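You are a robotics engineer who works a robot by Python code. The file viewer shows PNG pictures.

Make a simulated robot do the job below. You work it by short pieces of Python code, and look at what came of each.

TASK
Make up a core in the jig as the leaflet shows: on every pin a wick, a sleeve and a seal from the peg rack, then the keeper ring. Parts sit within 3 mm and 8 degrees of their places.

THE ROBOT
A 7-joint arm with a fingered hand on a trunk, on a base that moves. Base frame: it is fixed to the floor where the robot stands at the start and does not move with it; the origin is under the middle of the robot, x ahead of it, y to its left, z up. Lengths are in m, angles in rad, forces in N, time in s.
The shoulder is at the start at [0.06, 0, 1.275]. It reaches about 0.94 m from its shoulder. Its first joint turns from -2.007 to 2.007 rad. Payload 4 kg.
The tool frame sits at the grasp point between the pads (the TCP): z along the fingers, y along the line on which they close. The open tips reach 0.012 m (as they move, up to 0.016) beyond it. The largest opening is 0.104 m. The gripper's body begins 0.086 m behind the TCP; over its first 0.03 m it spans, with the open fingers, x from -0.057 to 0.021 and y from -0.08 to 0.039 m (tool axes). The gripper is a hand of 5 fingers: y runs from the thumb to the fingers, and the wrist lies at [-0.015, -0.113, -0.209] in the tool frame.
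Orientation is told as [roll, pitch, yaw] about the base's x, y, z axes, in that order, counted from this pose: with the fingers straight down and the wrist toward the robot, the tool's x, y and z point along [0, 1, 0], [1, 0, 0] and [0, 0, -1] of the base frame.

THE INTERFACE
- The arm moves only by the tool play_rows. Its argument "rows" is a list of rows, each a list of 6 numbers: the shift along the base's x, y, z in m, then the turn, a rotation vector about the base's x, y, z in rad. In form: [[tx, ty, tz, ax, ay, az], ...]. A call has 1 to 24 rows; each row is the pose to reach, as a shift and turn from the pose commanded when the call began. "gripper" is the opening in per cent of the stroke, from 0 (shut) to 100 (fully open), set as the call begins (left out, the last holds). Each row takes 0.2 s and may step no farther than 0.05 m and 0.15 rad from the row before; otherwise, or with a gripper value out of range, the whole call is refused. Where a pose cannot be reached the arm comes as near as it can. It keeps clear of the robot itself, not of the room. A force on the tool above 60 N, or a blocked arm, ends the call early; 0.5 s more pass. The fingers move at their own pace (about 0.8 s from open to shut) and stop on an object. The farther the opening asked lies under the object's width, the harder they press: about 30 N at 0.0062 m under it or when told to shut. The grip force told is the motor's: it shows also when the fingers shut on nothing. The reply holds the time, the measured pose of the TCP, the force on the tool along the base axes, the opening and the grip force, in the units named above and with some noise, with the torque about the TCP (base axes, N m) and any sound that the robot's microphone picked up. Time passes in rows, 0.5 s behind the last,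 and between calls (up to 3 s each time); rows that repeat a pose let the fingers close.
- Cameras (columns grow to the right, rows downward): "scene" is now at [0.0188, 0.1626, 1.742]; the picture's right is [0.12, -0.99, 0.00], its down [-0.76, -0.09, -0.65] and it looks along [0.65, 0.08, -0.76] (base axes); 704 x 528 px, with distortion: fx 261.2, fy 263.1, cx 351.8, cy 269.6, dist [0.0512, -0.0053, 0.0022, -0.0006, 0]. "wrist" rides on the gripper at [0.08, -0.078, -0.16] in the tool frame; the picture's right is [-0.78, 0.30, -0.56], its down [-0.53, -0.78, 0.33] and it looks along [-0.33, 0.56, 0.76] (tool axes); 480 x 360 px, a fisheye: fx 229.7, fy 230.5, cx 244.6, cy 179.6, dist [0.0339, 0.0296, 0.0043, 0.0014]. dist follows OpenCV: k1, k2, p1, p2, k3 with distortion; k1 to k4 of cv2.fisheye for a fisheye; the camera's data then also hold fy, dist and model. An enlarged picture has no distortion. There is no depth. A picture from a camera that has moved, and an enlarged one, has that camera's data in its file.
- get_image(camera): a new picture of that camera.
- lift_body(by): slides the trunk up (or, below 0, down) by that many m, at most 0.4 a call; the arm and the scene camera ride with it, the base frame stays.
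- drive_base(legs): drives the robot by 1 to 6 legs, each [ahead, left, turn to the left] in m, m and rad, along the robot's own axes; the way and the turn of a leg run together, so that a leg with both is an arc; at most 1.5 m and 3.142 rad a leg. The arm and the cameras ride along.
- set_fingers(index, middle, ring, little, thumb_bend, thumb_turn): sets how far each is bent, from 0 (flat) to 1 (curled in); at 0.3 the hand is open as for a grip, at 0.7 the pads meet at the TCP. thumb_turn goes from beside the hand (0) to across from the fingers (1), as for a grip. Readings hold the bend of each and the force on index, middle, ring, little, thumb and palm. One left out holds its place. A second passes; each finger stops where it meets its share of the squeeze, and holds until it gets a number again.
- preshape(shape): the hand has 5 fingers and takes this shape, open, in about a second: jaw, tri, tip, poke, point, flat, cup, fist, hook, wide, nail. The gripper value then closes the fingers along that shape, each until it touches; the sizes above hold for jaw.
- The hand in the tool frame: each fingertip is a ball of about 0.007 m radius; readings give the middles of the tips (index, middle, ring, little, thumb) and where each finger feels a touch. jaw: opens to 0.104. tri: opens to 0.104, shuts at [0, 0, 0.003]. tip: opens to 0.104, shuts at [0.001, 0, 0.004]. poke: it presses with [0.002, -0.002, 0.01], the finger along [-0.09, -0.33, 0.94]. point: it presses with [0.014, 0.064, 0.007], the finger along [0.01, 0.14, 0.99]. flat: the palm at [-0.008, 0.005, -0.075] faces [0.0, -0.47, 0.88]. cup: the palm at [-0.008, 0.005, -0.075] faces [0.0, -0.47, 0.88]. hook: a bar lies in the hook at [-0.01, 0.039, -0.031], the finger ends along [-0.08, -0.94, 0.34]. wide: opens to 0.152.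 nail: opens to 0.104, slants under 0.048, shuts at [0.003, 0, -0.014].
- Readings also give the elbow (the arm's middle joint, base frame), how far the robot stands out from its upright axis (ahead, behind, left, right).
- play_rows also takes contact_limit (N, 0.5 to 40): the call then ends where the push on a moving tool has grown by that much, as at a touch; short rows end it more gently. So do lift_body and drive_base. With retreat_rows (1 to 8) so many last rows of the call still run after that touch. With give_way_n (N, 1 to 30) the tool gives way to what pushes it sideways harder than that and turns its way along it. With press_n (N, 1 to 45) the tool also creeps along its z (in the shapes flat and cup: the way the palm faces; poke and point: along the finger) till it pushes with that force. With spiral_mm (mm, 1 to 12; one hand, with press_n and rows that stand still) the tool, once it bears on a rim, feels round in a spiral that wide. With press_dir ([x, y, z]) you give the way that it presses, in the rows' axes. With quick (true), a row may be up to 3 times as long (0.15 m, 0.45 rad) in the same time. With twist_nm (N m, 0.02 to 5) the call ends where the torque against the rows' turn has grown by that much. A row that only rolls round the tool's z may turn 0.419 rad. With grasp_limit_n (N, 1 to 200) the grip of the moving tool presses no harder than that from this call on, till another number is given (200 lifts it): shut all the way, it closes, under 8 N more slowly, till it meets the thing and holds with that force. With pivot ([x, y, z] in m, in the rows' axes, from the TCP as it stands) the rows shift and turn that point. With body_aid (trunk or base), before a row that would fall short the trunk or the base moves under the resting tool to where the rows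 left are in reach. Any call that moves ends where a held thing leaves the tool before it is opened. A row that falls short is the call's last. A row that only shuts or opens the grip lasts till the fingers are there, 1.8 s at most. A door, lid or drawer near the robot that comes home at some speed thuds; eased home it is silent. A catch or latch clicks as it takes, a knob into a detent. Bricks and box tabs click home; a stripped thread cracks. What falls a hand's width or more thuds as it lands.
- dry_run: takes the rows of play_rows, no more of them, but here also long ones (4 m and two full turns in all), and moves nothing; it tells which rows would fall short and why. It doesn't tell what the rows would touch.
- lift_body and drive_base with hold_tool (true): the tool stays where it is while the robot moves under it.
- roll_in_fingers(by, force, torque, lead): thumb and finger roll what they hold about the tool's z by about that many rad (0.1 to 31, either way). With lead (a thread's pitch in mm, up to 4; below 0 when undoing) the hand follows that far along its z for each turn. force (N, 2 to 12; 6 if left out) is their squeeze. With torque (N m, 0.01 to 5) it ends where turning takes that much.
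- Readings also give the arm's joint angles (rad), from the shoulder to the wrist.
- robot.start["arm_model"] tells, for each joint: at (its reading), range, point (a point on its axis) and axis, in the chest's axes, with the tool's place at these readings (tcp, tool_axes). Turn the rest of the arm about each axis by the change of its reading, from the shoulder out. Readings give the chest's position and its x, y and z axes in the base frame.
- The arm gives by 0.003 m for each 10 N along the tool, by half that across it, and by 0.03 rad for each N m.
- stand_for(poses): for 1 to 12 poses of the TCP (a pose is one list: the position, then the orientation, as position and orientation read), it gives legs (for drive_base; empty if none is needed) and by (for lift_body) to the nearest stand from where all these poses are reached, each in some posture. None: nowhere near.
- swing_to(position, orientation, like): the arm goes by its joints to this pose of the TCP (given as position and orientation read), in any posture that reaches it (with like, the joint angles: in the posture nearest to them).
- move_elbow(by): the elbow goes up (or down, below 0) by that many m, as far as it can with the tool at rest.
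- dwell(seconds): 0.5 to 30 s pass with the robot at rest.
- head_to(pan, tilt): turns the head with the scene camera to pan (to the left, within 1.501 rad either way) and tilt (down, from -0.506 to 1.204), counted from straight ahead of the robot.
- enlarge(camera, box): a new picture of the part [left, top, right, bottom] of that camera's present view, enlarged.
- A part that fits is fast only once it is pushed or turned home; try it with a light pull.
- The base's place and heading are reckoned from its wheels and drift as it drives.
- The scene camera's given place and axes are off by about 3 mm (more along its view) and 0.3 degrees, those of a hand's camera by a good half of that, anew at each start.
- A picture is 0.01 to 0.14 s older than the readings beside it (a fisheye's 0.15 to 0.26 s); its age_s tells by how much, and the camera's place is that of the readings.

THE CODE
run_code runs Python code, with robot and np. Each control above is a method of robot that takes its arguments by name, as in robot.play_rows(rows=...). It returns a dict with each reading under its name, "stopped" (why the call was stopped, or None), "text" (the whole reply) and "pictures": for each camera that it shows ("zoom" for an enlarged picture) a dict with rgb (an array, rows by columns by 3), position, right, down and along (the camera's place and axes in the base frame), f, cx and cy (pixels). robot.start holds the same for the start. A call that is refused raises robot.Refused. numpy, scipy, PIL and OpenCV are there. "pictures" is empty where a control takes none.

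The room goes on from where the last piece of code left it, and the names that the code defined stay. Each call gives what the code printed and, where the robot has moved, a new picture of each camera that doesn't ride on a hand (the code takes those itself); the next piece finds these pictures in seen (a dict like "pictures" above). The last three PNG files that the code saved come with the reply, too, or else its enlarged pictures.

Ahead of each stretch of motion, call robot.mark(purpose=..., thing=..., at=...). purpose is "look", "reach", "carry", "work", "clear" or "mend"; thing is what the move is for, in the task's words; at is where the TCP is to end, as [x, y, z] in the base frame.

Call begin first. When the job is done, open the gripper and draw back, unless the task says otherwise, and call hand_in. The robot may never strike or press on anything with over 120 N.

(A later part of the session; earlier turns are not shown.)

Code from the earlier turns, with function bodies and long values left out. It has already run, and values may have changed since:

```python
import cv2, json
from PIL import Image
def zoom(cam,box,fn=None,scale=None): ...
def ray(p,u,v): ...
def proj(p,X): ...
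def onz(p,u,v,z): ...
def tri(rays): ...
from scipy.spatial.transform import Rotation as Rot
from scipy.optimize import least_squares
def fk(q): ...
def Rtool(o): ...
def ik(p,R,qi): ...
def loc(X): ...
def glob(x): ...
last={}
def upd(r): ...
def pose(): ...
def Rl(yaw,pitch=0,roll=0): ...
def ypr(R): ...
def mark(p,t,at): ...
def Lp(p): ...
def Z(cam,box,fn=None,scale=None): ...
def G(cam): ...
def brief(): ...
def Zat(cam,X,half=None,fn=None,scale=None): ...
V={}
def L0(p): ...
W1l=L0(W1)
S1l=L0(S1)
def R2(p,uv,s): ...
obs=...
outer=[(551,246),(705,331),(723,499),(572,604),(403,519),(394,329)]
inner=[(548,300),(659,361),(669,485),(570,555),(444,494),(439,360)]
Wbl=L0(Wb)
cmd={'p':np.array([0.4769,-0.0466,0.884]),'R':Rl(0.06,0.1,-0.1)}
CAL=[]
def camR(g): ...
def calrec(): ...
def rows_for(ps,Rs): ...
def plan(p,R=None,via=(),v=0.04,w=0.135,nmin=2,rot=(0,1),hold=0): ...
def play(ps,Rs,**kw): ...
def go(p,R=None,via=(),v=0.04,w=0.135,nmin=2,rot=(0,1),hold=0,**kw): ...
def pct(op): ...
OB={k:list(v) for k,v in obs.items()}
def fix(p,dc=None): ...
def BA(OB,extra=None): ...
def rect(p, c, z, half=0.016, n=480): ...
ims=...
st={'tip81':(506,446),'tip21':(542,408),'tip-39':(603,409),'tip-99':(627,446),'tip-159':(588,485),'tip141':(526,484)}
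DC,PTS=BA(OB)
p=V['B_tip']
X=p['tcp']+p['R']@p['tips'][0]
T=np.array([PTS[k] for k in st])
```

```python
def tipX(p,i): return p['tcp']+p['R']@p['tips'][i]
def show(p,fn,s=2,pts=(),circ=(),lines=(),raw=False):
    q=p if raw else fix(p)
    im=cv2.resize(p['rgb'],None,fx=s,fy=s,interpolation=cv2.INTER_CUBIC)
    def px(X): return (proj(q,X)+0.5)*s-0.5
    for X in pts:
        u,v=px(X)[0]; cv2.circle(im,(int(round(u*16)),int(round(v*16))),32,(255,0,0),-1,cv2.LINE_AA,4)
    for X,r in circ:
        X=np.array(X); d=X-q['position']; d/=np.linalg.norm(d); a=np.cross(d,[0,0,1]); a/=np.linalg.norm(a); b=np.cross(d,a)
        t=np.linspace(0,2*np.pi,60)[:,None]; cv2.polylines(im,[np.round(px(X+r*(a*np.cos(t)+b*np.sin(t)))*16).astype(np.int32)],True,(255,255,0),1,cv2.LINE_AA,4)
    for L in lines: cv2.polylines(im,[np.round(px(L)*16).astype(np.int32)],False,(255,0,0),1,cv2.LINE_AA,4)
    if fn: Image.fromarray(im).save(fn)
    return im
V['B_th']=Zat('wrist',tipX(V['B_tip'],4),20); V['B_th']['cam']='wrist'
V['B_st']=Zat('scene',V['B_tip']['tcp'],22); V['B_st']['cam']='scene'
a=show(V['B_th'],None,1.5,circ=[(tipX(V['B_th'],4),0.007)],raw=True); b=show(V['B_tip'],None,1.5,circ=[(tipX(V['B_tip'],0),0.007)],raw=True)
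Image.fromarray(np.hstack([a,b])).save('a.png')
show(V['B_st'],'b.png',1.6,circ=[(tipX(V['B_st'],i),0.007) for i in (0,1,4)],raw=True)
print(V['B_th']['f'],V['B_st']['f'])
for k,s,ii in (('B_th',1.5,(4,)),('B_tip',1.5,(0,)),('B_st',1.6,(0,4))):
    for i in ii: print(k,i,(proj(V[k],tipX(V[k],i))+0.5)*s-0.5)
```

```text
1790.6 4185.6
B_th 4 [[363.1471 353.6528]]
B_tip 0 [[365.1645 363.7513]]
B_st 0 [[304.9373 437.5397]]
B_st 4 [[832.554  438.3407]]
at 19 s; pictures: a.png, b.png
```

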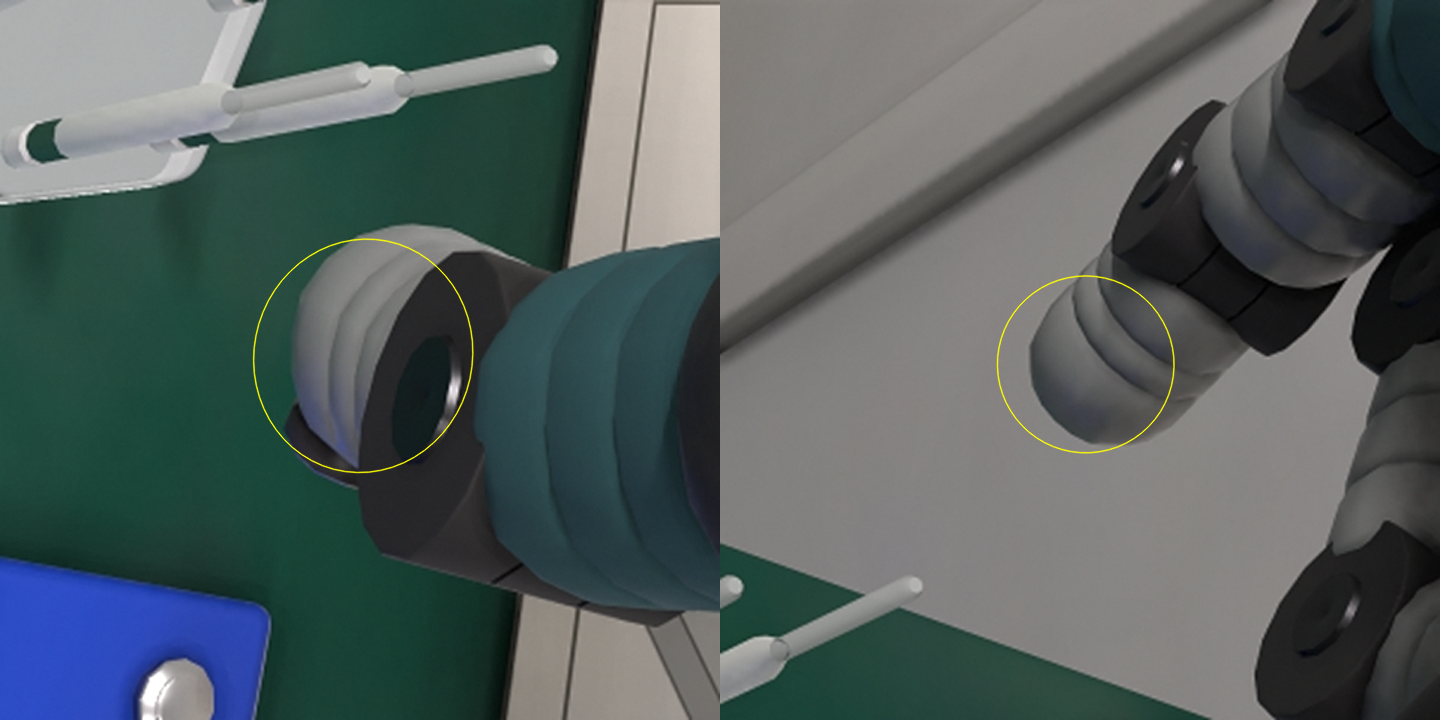

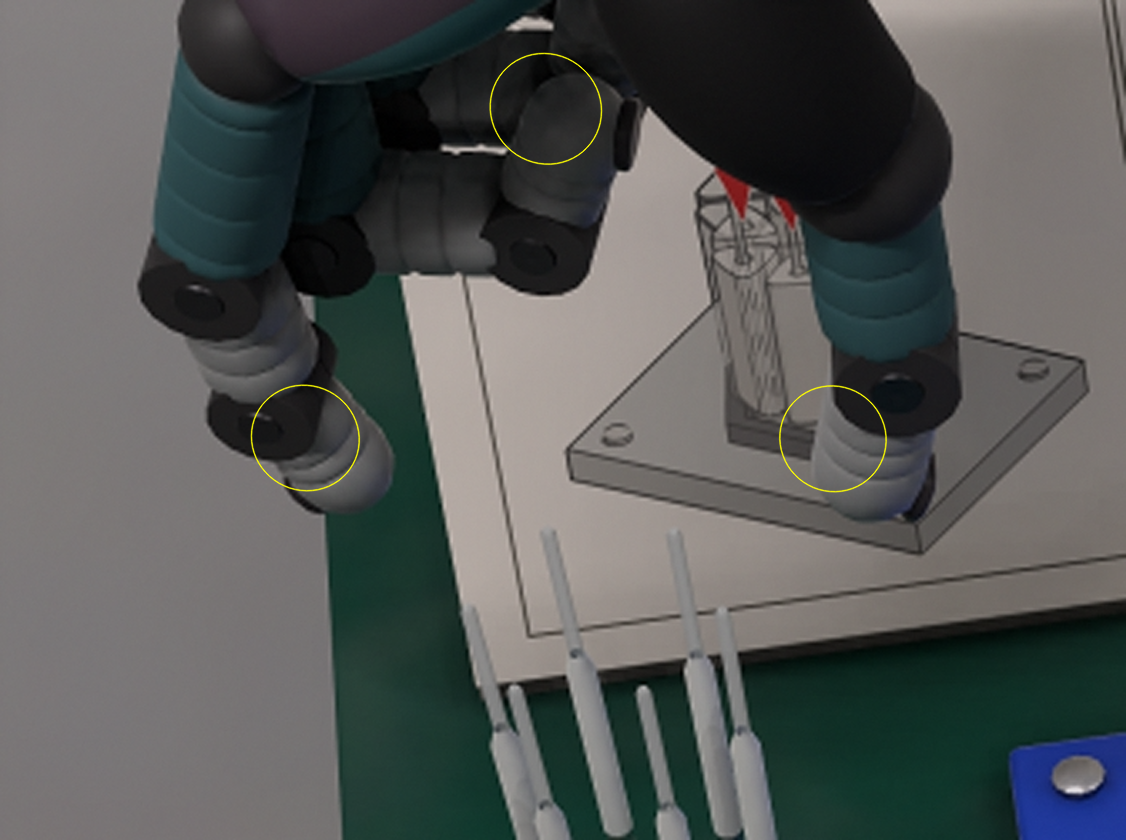

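```python
TIPO=[(V['B_st'],0,(340,461),1.6),(V['B_st'],4,(866,467),1.6),(V['B_tip'],0,(398,356),1.5),(V['B_th'],4,(402,342),1.5)]
def extra(dc,pr=False):
    res=[]
    for p,i,uv,s in TIPO:
        q=fix(p,dc); X=tipX(p,i); e=(proj(q,X)[0]-((np.array(uv)+0.5)/s-0.5))*np.linalg.norm(X-q['position'])/q['f']*1000
        if pr: print(e)
        res+=list(e/0.5)
    return res
for k,uv in {'jig FL':(429,585),'jig FR':(806,523),'jig BR':(726,287),'jig BL':(367,343)}.items(): OB[k].append((V['B_sj'],uv,1.6))
for k,uv in {'wick1':(364,386),'wick2':(575,357),'wick3':(784,328),'seal1':(448,571),'seal2':(636,568),'seal3':(825,535),'peg1':(349,333)}.items(): OB[k].append((V['B_sr1'],uv,1.6))
DC,PTS=BA(OB,extra); extra(DC,True)
T=np.array([PTS[k] for k in st]); print(T.mean(0),np.linalg.norm((T-T.mean(0))[:,:2],axis=1),np.degrees(np.arctan2((T-T.mean(0))[:,1],(T-T.mean(0))[:,0])))
so=[(620,323),(706,402),(672,503),(549,520),(461,443),(498,342)]
oo=[outer[0],outer[1],outer[2],outer[3],outer[4],outer[5]]
so=[(498,342),(620,323),(706,402),(672,503),(549,520),(461,443)]
H=np.array([tri([R2(fix(V['A_jig']),a,2),R2(fix(V['B_sj']),b,1.6)])[0] for a,b in zip(outer,so)]); print(H)
for nm,pts,z in (('outer',outer,H[:,2].mean()),('inner',inner,0.7935)):
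    P=np.array([onz(fix(V['A_jig']),u/2-.25,v/2-.25,z) for u,v in pts]); c=P.mean(0); d=P-c
    print(nm,c,np.hypot(d[:,0],d[:,1]),np.degrees(np.arctan2(d[:,1],d[:,0])))
for x,y in [((603,636),(636,714)),((445,608),(481,718)),((305,472),(351,610))]:
    X,e=tri([R2(fix(V['A_base']),x,2),R2(fix(Wbl),y,2)]); print('bottom',X,np.round(e,4),np.linalg.norm((X-T.mean(0))[:2]))
```

```text
jig FL [0.458  0.0427 0.7953] [0.06 0.37 0.47 0.15 0.17]
jig FR [ 0.4618 -0.0468  0.7947] [0.4  0.35 0.07 0.19 0.32]
jig BR [ 0.5314 -0.044   0.7943] [0.18 0.66 0.21 0.12 0.08]
jig BL [0.5273 0.0455 0.795 ] [0.1  0.41 1.03 0.25 0.09]
wick2 [0.6555 0.0866 0.8375] [0.07 0.91 0.11 0.24 0.13]
wick3 [0.6584 0.0328 0.8369] [0.11 1.12 0.03 0.26 0.29]
seal1 [0.6182 0.1247 0.8041] [0.22 0.54 0.07 0.06 0.24 0.13 0.14]
seal2 [0.6125 0.0776 0.8038] [0.1  0.32 0.02 0.36 0.08]
seal3 [0.6164 0.0286 0.8037] [0.24 0.42 0.24 0.5  0.13]
wick1 [0.6529 0.1402 0.838 ] [0.55 0.06 0.37 0.34 0.05 0.21 0.06]
peg1 [0.7068 0.1423 0.8006] [0.98 0.25 0.62 0.42 0.31]
tip141 [0.6819 0.2494 0.8614] [0.22 0.11 0.26]
tip81 [0.6982 0.2555 0.8616] [0.18 0.24 0.79]
tip21 [0.712  0.2445 0.8613] [0.15 0.17 0.07]
tip-39 [0.7091 0.2272 0.8612] [0.05 0.08 0.05]
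tip-99 [0.692  0.2208 0.8622] [0.18 0.22 0.18]
tip-159 [0.679  0.2321 0.8615] [0.06 0.05 0.23]
[-0.0046  0.0008 -0.0023  0.0036  0.0065  0.0074 -0.0055 -0.0038  0.0014  0.0002  0.0005  0.0002] 
 [0.0004 0.0005 0.0006 0.0015 0.0008 0.0009 0.0013 0.0013 0.001  0.0013 0.0014 0.0013] 32.988698096026255
[0.0445 0.7571]
[0.3972 0.0322]
[0.6307 0.4056]
[ 1.7646 -0.1031]
[0.6954 0.2382 0.8615] [0.0175 0.0178 0.0176 0.0178 0.0175 0.0175] [  80.6396   20.6924  -38.7203 -100.8371 -159.3876  140.5205]
[[ 0.5186  0.0154  0.8015]
 [ 0.5204 -0.0145  0.8004]
 [ 0.4962 -0.0305  0.7985]
 [ 0.4685 -0.0156  0.8005]
 [ 0.468   0.0131  0.8008]
 [ 0.4945  0.0287  0.797 ]]
outer [ 0.4944 -0.0003  0.7998] [0.0296 0.0298 0.0297 0.0298 0.0293 0.0294] [  32.0032  -27.8432  -87.5524 -149.843   152.5765   91.8079]
inner [ 0.4954 -0.0009  0.7935] [0.0216 0.0214 0.0212 0.0217 0.0215 0.0214] [  32.2445  -27.596   -89.4197 -146.946   151.9737   90.8859]
bottom [0.6901 0.216  0.7863] [0.0006 0.0006] 0.022836040873682142
bottom [0.6758 0.2295 0.7844] [0.0003 0.0003] 0.02143528558449352
bottom [0.6789 0.2507 0.7855] [0.0003 0.0003] 0.020665617405391537
at 19 s; pictures: none, as the robot has not moved
```

```python
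def Zc(cam,X,half=None):
    p=Zat(cam,X,half); p['cam']=cam; return p
tgt=[0.6952,0.2387,0.853]
mark('reach','pin base',tgt)
r=go(tgt,Rl(80.6),via=[[0.6948,0.2382,0.873]],v=0.015)
V['C_base']=Zc('wrist',[0.6954,0.2382,0.835],60); V['C_s']=Zc('scene',[0.6954,0.2382,0.84],25)
p=V['C_base']
show(p,'a.png',2,pts=T,circ=[(tipX(p,0),0.007),(tipX(p,4),0.007)])
p=V['C_s']; show(p,'b.png',1.6,pts=T,circ=[(tipX(p,0),0.007),(tipX(p,4),0.007)])
print([c[0] for c in CAL])
```

```text
t 20.2 pos [0.6935 0.2392 0.8546] ypr [80.9   0.17  0.17] F [-0.   0.7 -0.3] open 0.0553 ff [0.1, 0.0, 0.0, 0.0, 0.0, 0.1] stop None 
[array([ 0.0796, -0.0765, -0.1602]), array([ 0.0796, -0.0758, -0.1592]), array([ 0.0785, -0.076 , -0.16  ])]
at 20 s; pictures: scene, a.png, b.png
```

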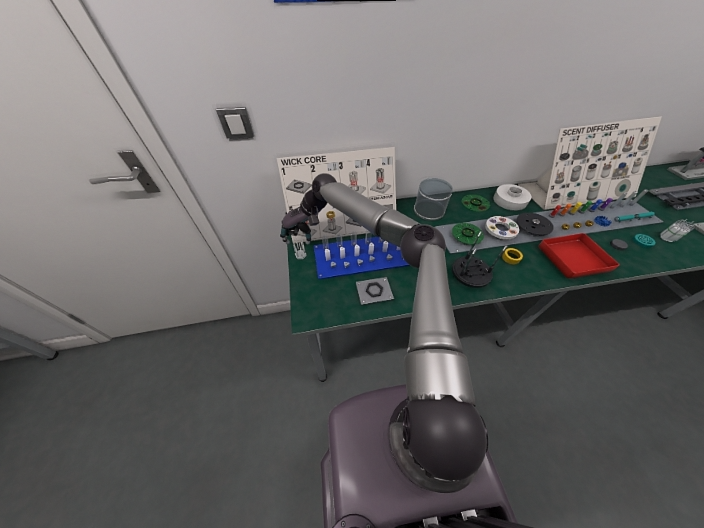

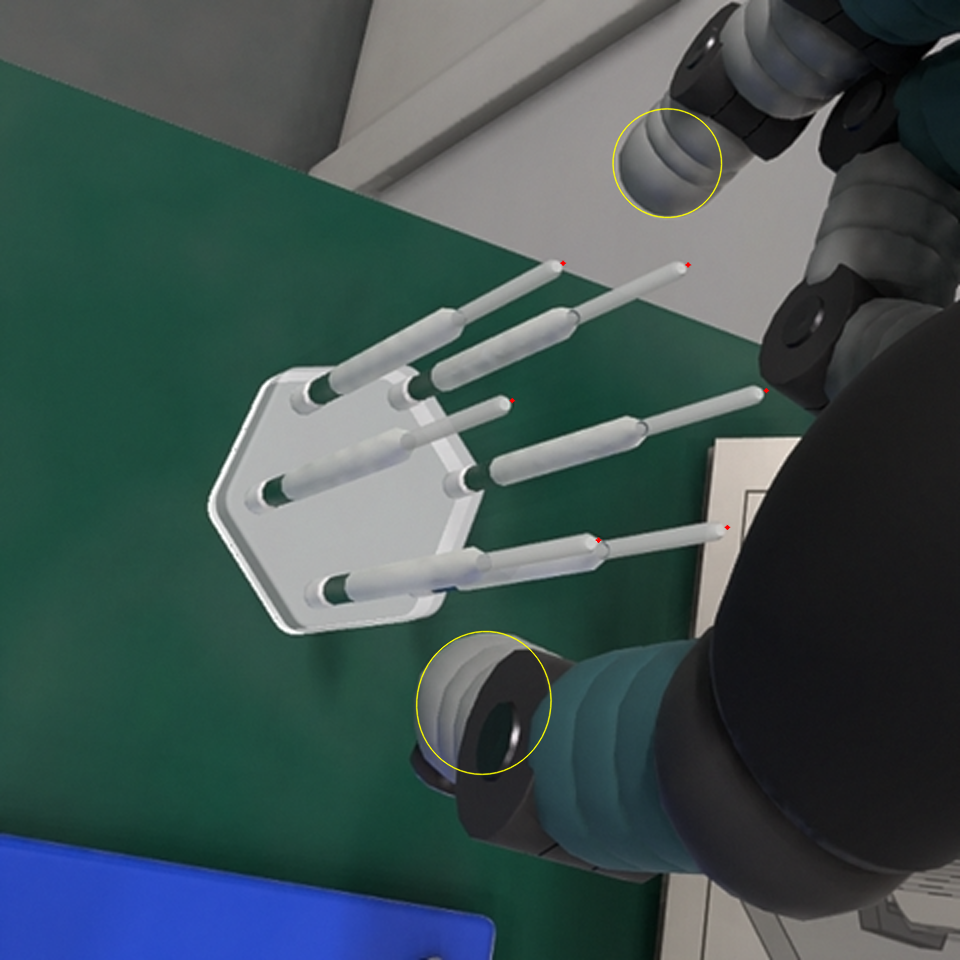

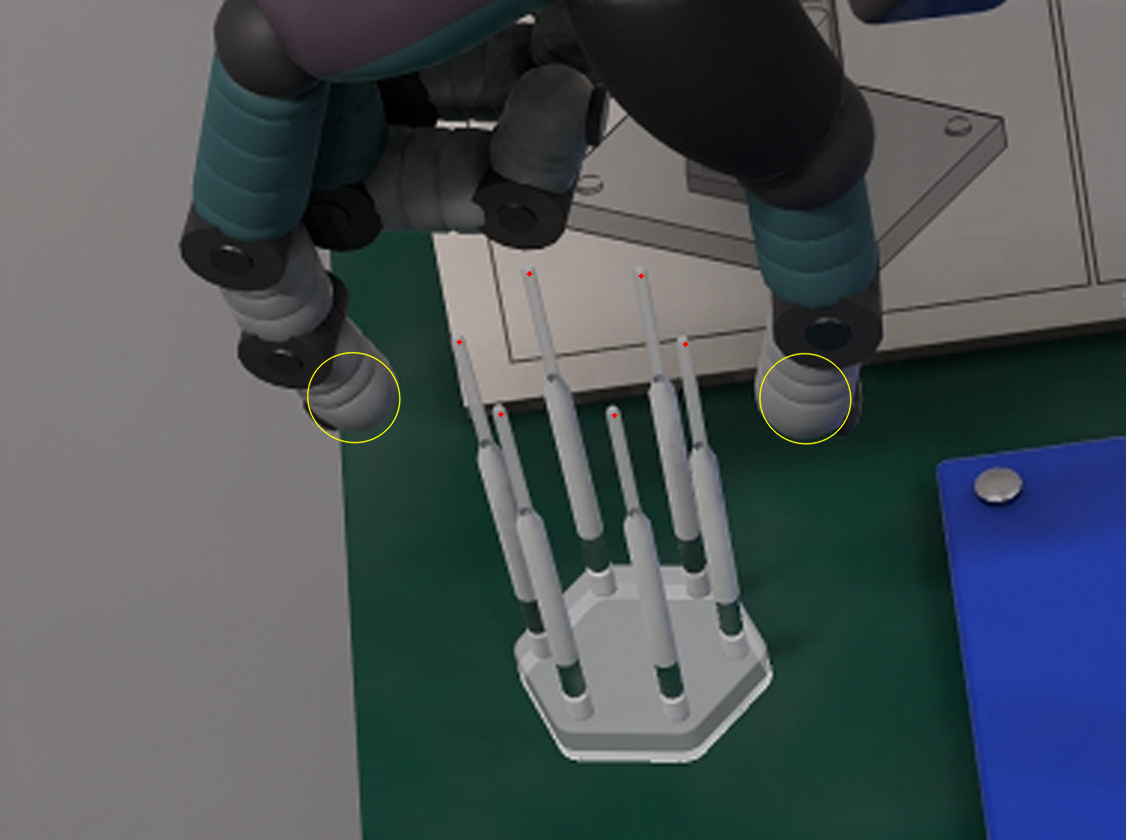

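```python
print(V['C_base']['position'],V['C_base']['along'],V['C_base']['age_s'])
V['C_base2']=Zc('wrist',[0.6954,0.2382,0.835],60); V['C_s2']=Zc('scene',[0.6954,0.2382,0.84],25)
p=V['C_base2']; print(p['position'],p['along'],p['age_s'])
print(V['B_base']['position'],V['B_base']['along'],V['B_tip']['position'],V['B_tip']['along'],V['B_th']['position'])
print(V['C_s']['position'],V['C_s']['along'],V['C_s2']['position'],V['C_s2']['along'])
show(p,'a.png',2,pts=T,circ=[(tipX(p,0),0.007),(tipX(p,4),0.007)])
p=V['C_s2']; show(p,'b.png',1.6,pts=T,circ=[(tipX(p,0),0.007),(tipX(p,4),0.007)])
print([m for m in dir(robot) if not m.startswith('_')])
```

```text
[0.6046 0.177  1.0151] [ 0.4151  0.4945 -0.7636] 0.224
[0.6046 0.177  1.0151] [ 0.4151  0.4945 -0.7636] 0.224
[0.6017 0.171  1.0549] [ 0.4146  0.4932 -0.7647] [0.6017 0.171  1.0549] [ 0.4146  0.4932 -0.7647] [0.6017 0.171  1.0549]
[0.0199 0.1418 1.5187] [ 0.6119 -0.0924 -0.7855] [0.0199 0.1418 1.5187] [ 0.6119 -0.0924 -0.7855]
['Refused', 'start']
at 20 s; pictures: a.png, b.png
```

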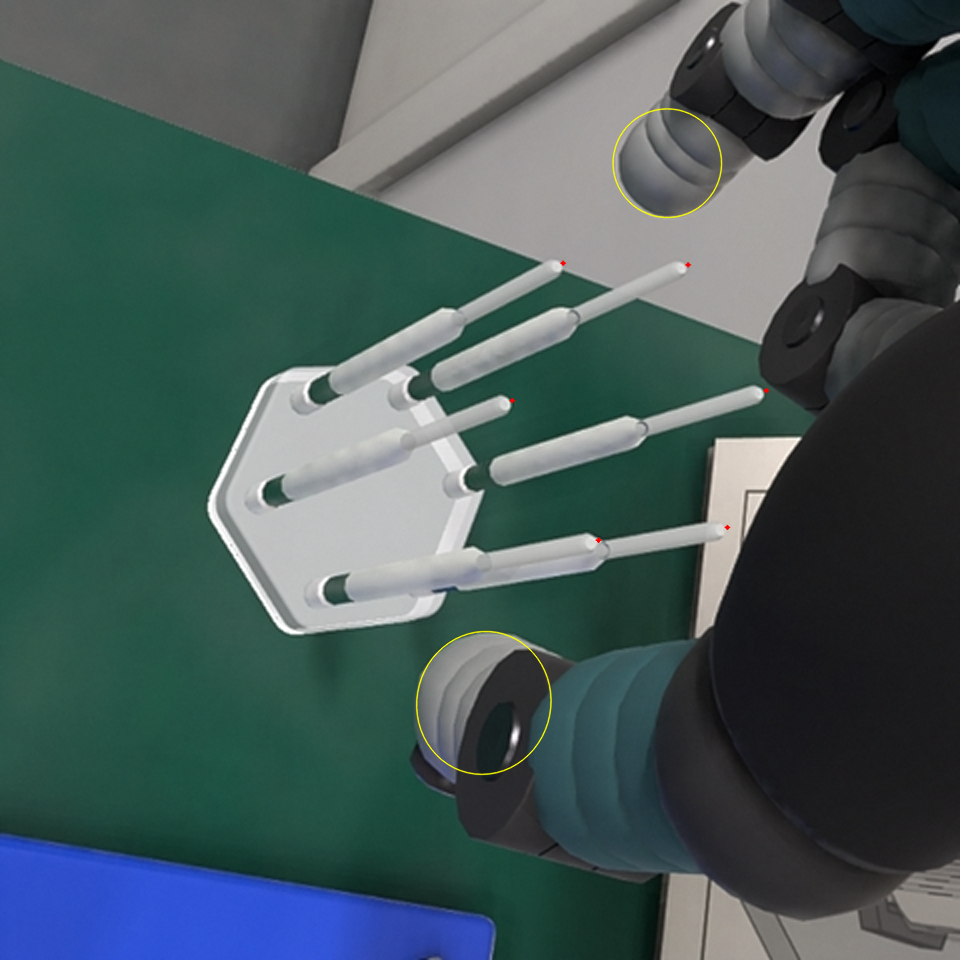

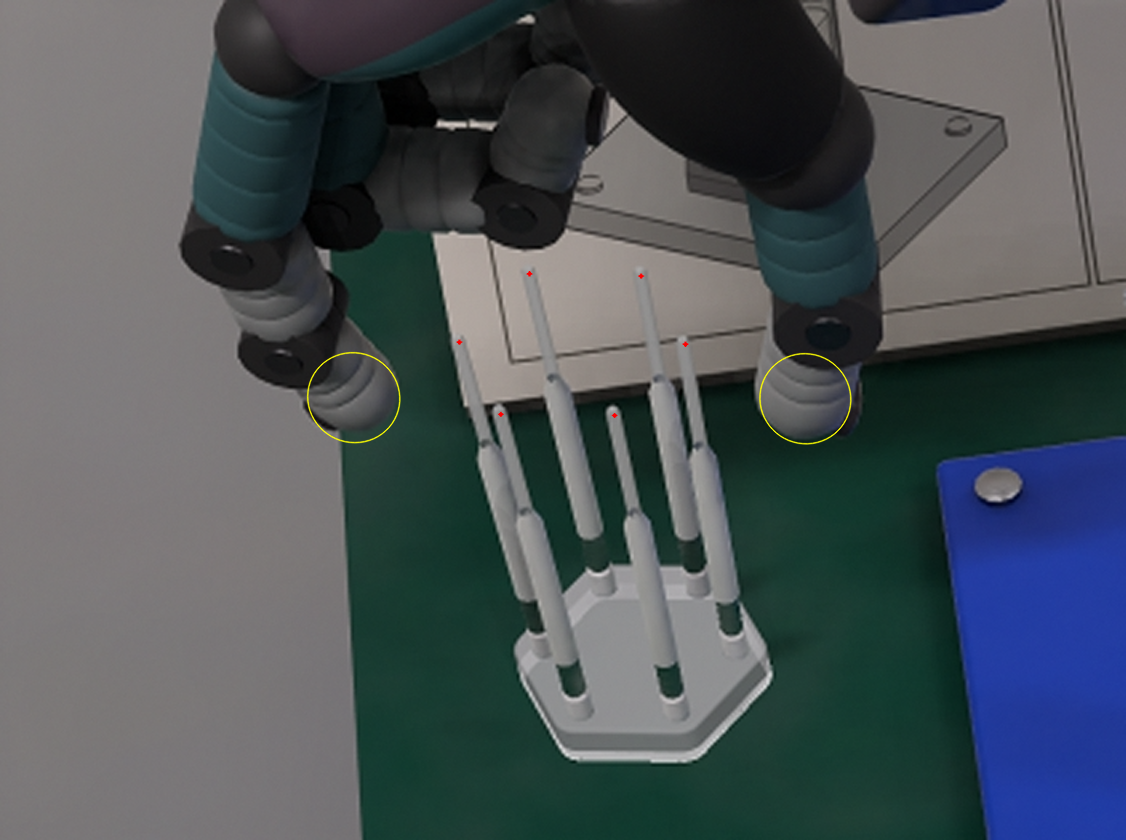

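```python
r=play([cmd['p']],[cmd['R']],gripper=0,grasp_limit_n=7); print(r['text'])
V['D_base']=Zc('wrist',[0.6954,0.2382,0.835],60); V['D_s']=Zc('scene',[0.6954,0.2382,0.84],25)
p=V['D_base']; print(p['position'],p['along'],p['age_s'])
show(p,'a.png',2,pts=T,circ=[(tipX(p,0),0.007),(tipX(p,4),0.007)])
p=V['D_s']; show(p,'b.png',1.6,pts=T,circ=[(tipX(p,0),0.007),(tipX(p,4),0.007)])
```

```text
STOPPED stopped in row 1: the held thing left the tool; the commanded pose is now the measured one
t 22.3 pos [0.6934 0.2391 0.8544] ypr [80.9   0.17  0.17] F [-0.7  0.9 -0.4] open 0.0087 ff [0.0, 0.1, 0.1, 0.0, 0.2, 0.0] stop stopped in row 1: the held thing left the tool; the commanded pose is now the measured one 
time_s: 22.3
position: [0.6921, 0.0868, 0.8544]
orientation: [0.003, 0.003, 2.0]
ft_force: [-1.1, 0.4, -0.4]
mean force: [-0.04, -0.16, -0.04]
torque: [0.01, 0.01, 0.01]
opening: 0.0087
finger_force: 0.1
shape: tip
bend: [0.66, 0.93, 0.95, 0.96, 0.65, 1.0]
finger forces: [0.0, 0.1, 0.1, 0.0, 0.2, 0.0]
fingertips: [[0.0011, 0.0112, 0.0055], [-0.0087, -0.0046, -0.0467], [-0.0252, -0.0063, -0.056], [-0.0366, -0.0078, -0.0616], [-0.0001, -0.0139, 0.0035]]
joint angles: [0.216, 1.489, 1.428, 0.834, -0.906, 1.096, -0.939]
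elbow: [0.626, -0.3328, 1.0844]
joints allow a turn about the tool's z of: [2.793, -0.349]
trunk travel left (down, up): [-0.635, 0.355]
robot x, y, heading: [0.2479, -0.4969, 0.588]
stands out: [0.758, 0.276, 0.281, 0.276]
chest position: [0.252, -0.4942, 1.0559]
chest axes: [[0.8311, 0.5561, -0.0024], [-0.5561, 0.8311, -0.0008], [0.0015, 0.002, 1.0]]
head pan, tilt: [-0.15, 0.901]
stopped in row 1: the held thing left the tool; the commanded pose is now the measured one
[0.6046 0.1768 1.0149] [ 0.415   0.4947 -0.7635] 0.242
at 22 s; pictures: scene, a.png, b.png
```

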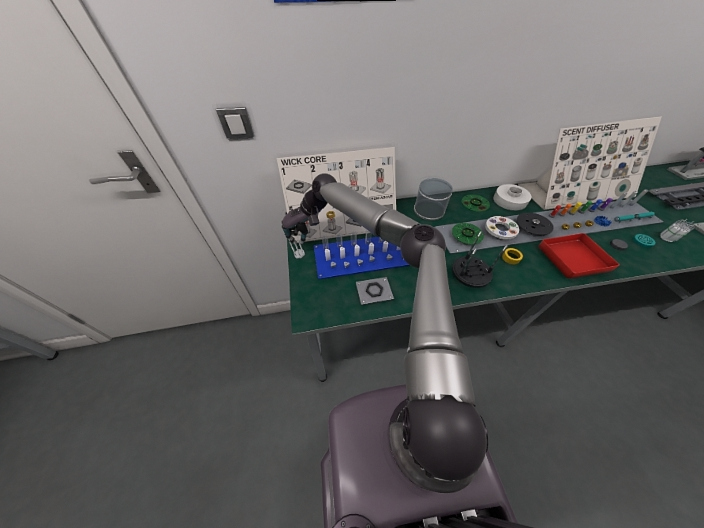

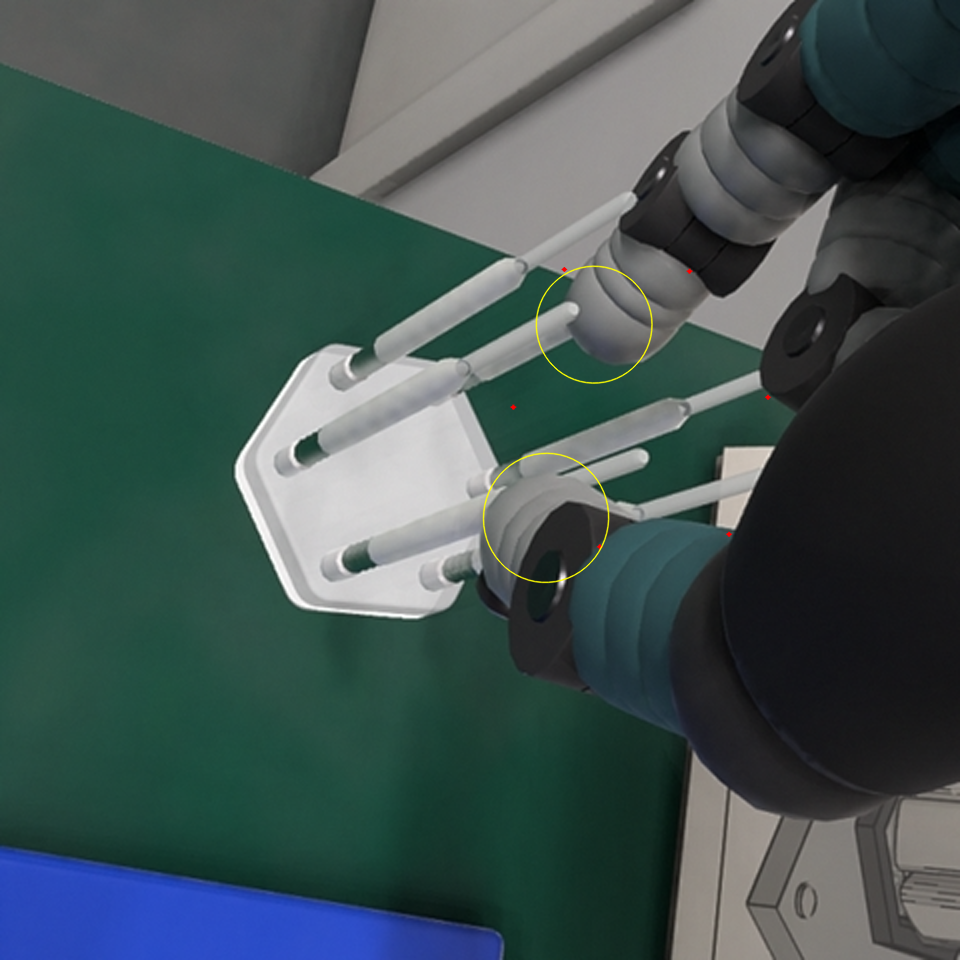

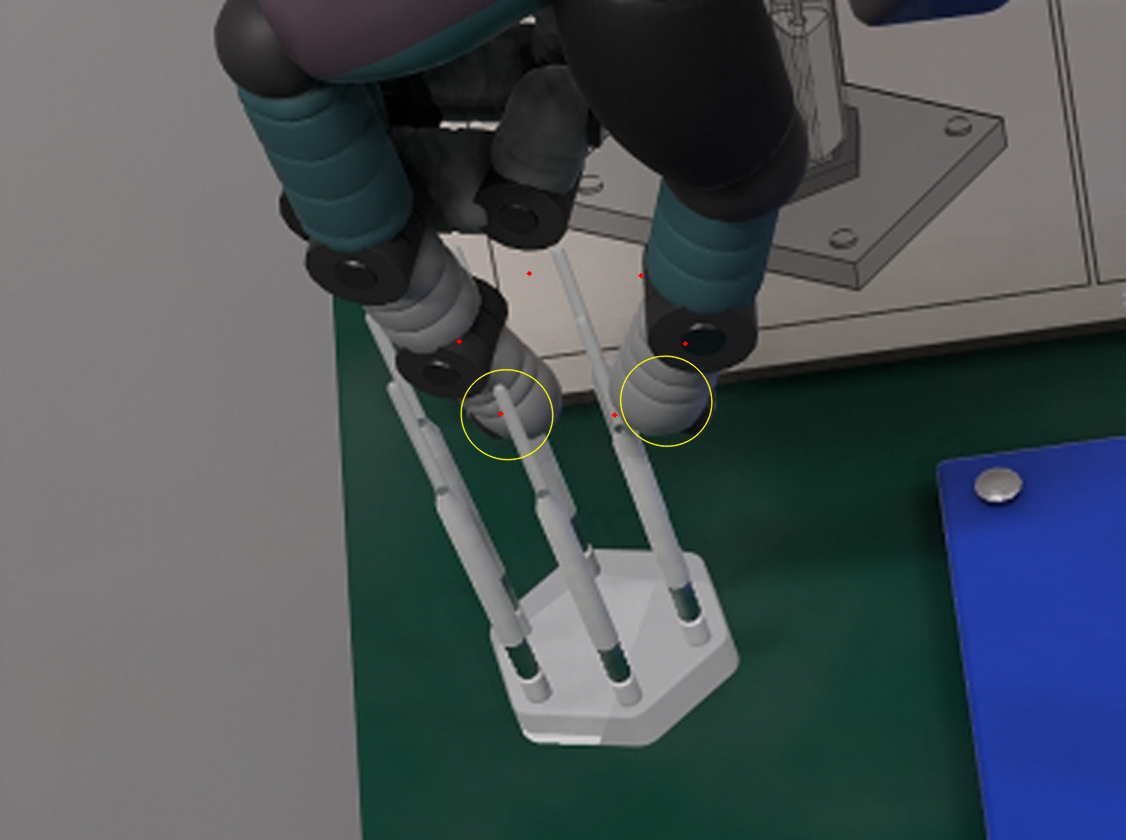

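```python
V['E_base']=Zc('wrist',[0.6954,0.2382,0.835],60); V['E_s']=Zc('scene',[0.6954,0.2452,0.83],25)
p=V['E_base']; print(p['position'],p['along'],p['age_s'])
show(p,'a.png',2,pts=T)
p=V['E_s']; show(p,'b.png',1.6,pts=T)
```

```text
[0.6046 0.1768 1.0149] [ 0.415   0.4947 -0.7635] 0.236
at 23 s; pictures: a.png, b.png
```

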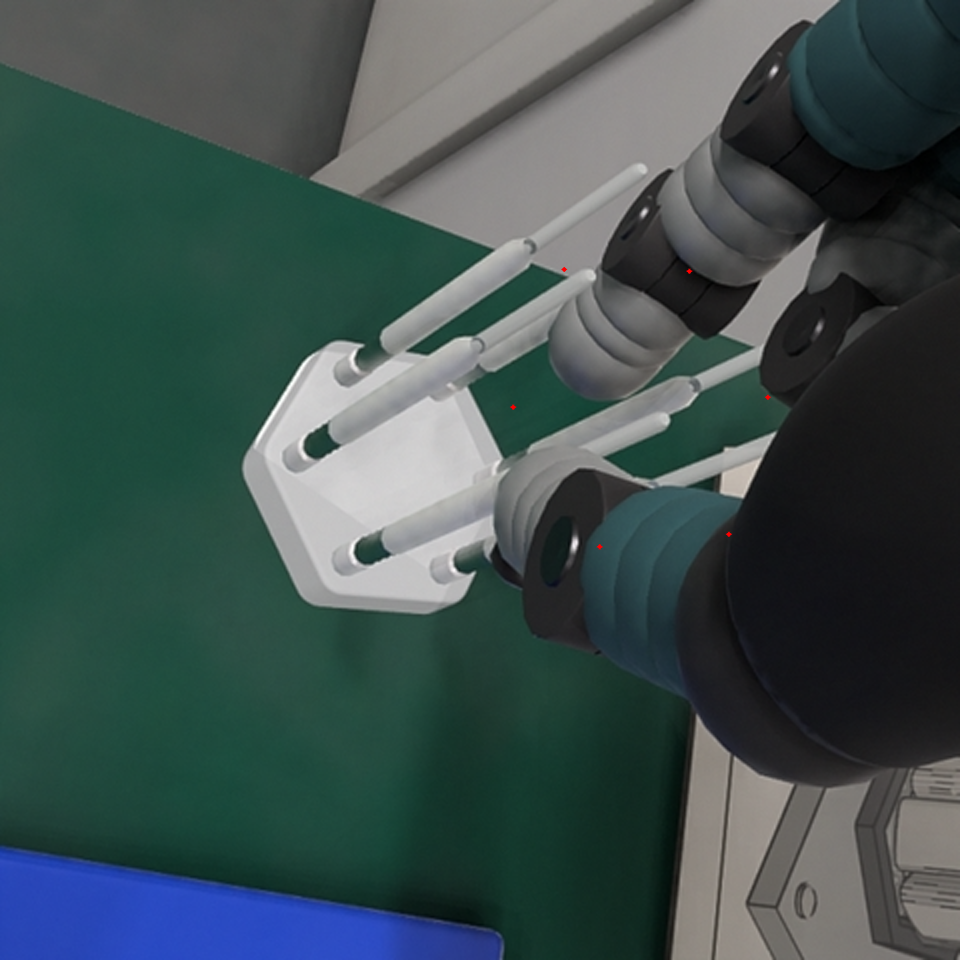

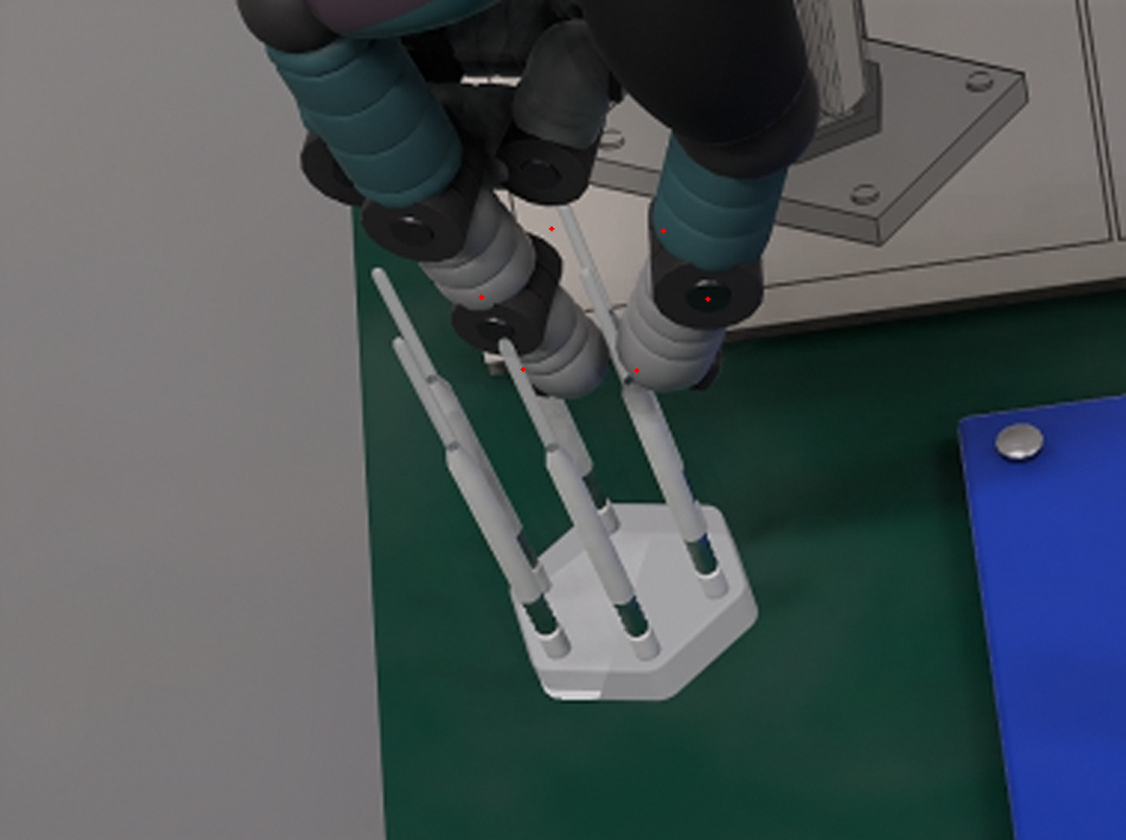

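```python
r=upd(robot.dwell(seconds=0.5)); print(r['text']); calrec()
V['E_base']=Zc('wrist',[0.6954,0.2382,0.835],60); V['E_s']=Zc('scene',[0.6954,0.2452,0.83],25)
RP=0.0176
def pinpt(az,h): return np.array([RP*np.cos(np.radians(az)),RP*np.sin(np.radians(az)),h])
HT=0.0765
ob=[(V['E_s'],(378,273),1.6,81,HT),(V['E_s'],(399,343),1.6,141,HT),(V['E_s'],(505,346),1.6,-159,HT),(V['E_s'],(585,271),1.6,-99,HT),
    (V['E_base'],(640,170),2,141,HT),(V['E_base'],(588,277),2,-159,HT),(V['E_base'],(662,421),2,-99,HT),
    (V['E_s'],(556,650),1.6,141,0.006),(V['E_s'],(646,650),1.6,-159,0.006),(V['E_s'],(714,589),1.6,-99,0.006),(V['E_base'],(296,459),2,-159,0.006),(V['E_base'],(346,561),2,-99,0.006),(V['E_base'],(346,372),2,141,0.006)]
def f(x):
    R=Rot.from_rotvec(x[3:]).as_matrix()
    return np.concatenate([(proj(fix(p),x[:3]+R@pinpt(az,h))[0]-((np.array(uv)+.5)/s-.5)) for p,uv,s,az,h in ob])
s=least_squares(f,[0.695,0.24,0.787,0,0,0]); print(s.x[:3],np.degrees(s.x[3:]),np.round(s.fun,1))
Rb=Rot.from_rotvec(s.x[3:]).as_matrix(); p,R=pose()
for az in (81,21,-39,-99,-159,141): print(az,R.T@(s.x[:3]+Rb@pinpt(az,HT)-p),R.T@(s.x[:3]+Rb@pinpt(az,0.053)-p))
L=[[s.x[:3]+Rb@pinpt(az,h) for h in (0.006,HT)] for az in (81,21,-39,-99,-159,141)]
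p=V['E_base'];show(p,'a.png',2,lines=L,circ=[(tipX(p,0),0.007),(tipX(p,4),0.007)])
p=V['E_s']; show(p,'b.png',1.6,lines=L,circ=[(tipX(p,0),0.007),(tipX(p,4),0.007)])
```

```text
time_s: 23.2
position: [0.6921, 0.0868, 0.8544]
orientation: [0.003, 0.003, 2.0]
ft_force: [-0.6, -0.4, 0.0]
mean force: [-0.26, -0.29, 0.0]
torque: [-0.01, 0.02, 0.01]
opening: 0.0
finger_force: 3.0
shape: tip
bend: [0.71, 0.94, 0.97, 0.98, 0.68, 1.0]
finger forces: [0.1, 0.0, 0.0, 0.0, 0.0, 0.0]
fingertips: [[0.0019, 0.0019, 0.0028], [-0.0094, -0.0042, -0.05], [-0.0251, -0.0069, -0.0575], [-0.0362, -0.0077, -0.0639], [0.0, -0.008, 0.0028]]
joint angles: [0.216, 1.489, 1.428, 0.834, -0.906, 1.096, -0.939]
elbow: [0.626, -0.3328, 1.0844]
trunk travel left (down, up): [-0.635, 0.355]
robot x, y, heading: [0.2479, -0.4969, 0.588]
stands out: [0.758, 0.276, 0.283, 0.276]
chest position: [0.252, -0.4942, 1.0559]
chest axes: [[0.8311, 0.5561, -0.0024], [-0.5561, 0.8311, -0.0008], [0.0015, 0.002, 1.0]]
head pan, tilt: [-0.15, 0.901]
[0.7    0.2434 0.7846] [-8.6514  1.9521 -8.9466] [ 3.5  2.9  4.   2.9  3.7  1.8  5.   5.2  3.2 -1.6  5.7 -4.   5.7 -6.4 -4.3  2.3  2.2  3.8  7.5 -0.6  1.2 -2.5  4.1  3.2  2.9 -5.3]
81 [-0.0102  0.0341 -0.0032] [-0.0098  0.0305  0.02  ]
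21 [-0.0239  0.0231 -0.0046] [-0.0235  0.0196  0.0186]
-39 [-0.0212  0.0059 -0.0073] [-0.0208  0.0024  0.016 ]
-99 [-0.0048 -0.0003 -0.0085] [-0.0044 -0.0038  0.0147]
-159 [ 0.0089  0.0106 -0.0071] [0.0093 0.0071 0.0161]
141 [ 0.0062  0.0278 -0.0045] [0.0066 0.0243 0.0188]
at 23 s; pictures: scene, a.png, b.png
```

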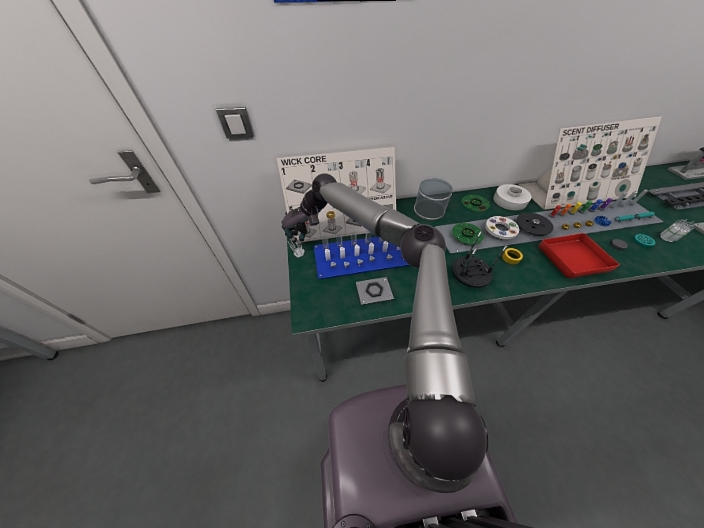

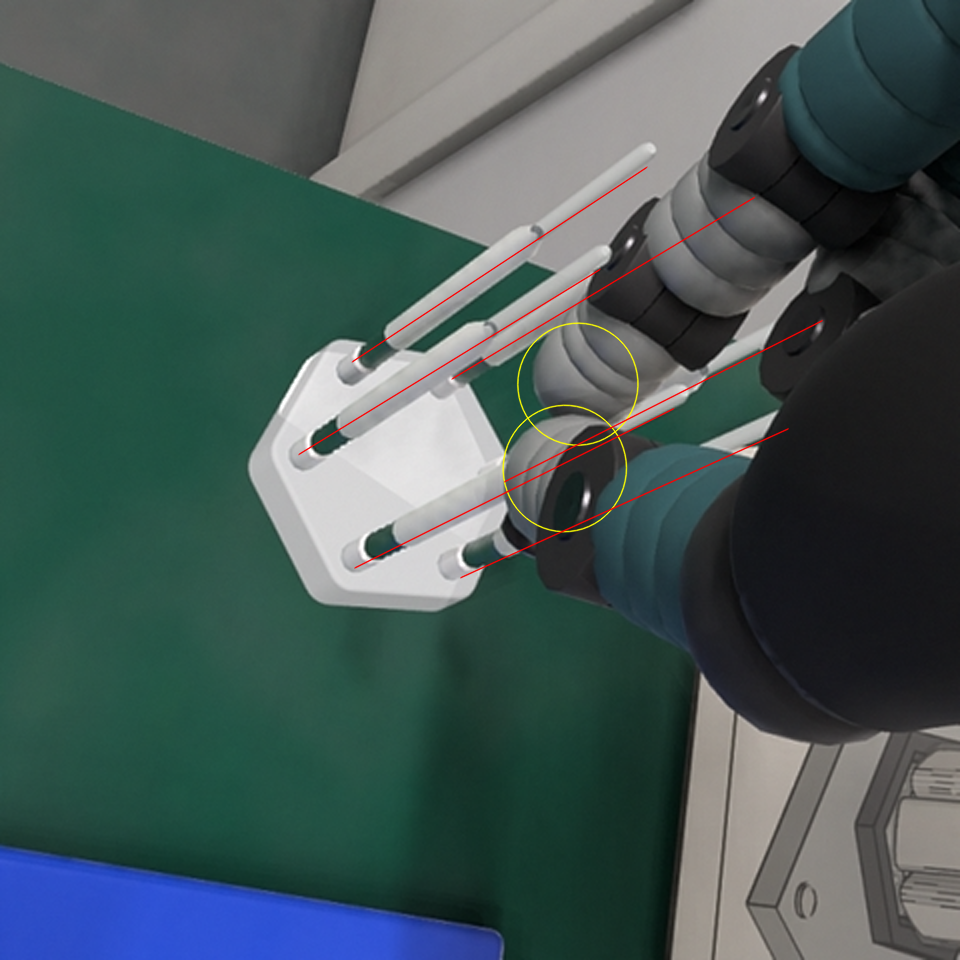

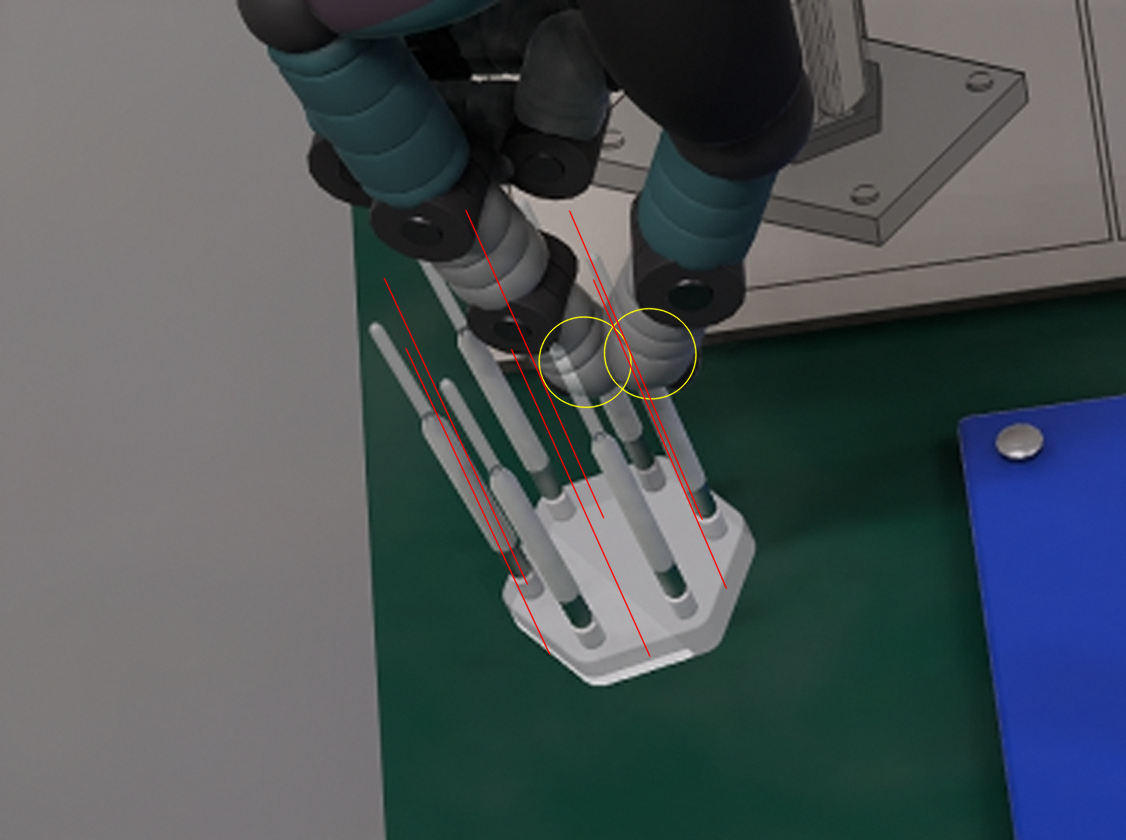

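```python
V['F_base']=Zc('wrist',[0.6954,0.2382,0.835],60); V['F_s']=Zc('scene',[0.6954,0.2452,0.83],25)
p=V['F_base']; print(p['position'],p['along'],p['age_s'])
show(p,'a.png',2)
p=V['F_s']; show(p,'b.png',1.6)
```

```text
[0.6046 0.1768 1.0149] [ 0.415   0.4947 -0.7636] 0.247
at 23 s; pictures: a.png, b.png
```

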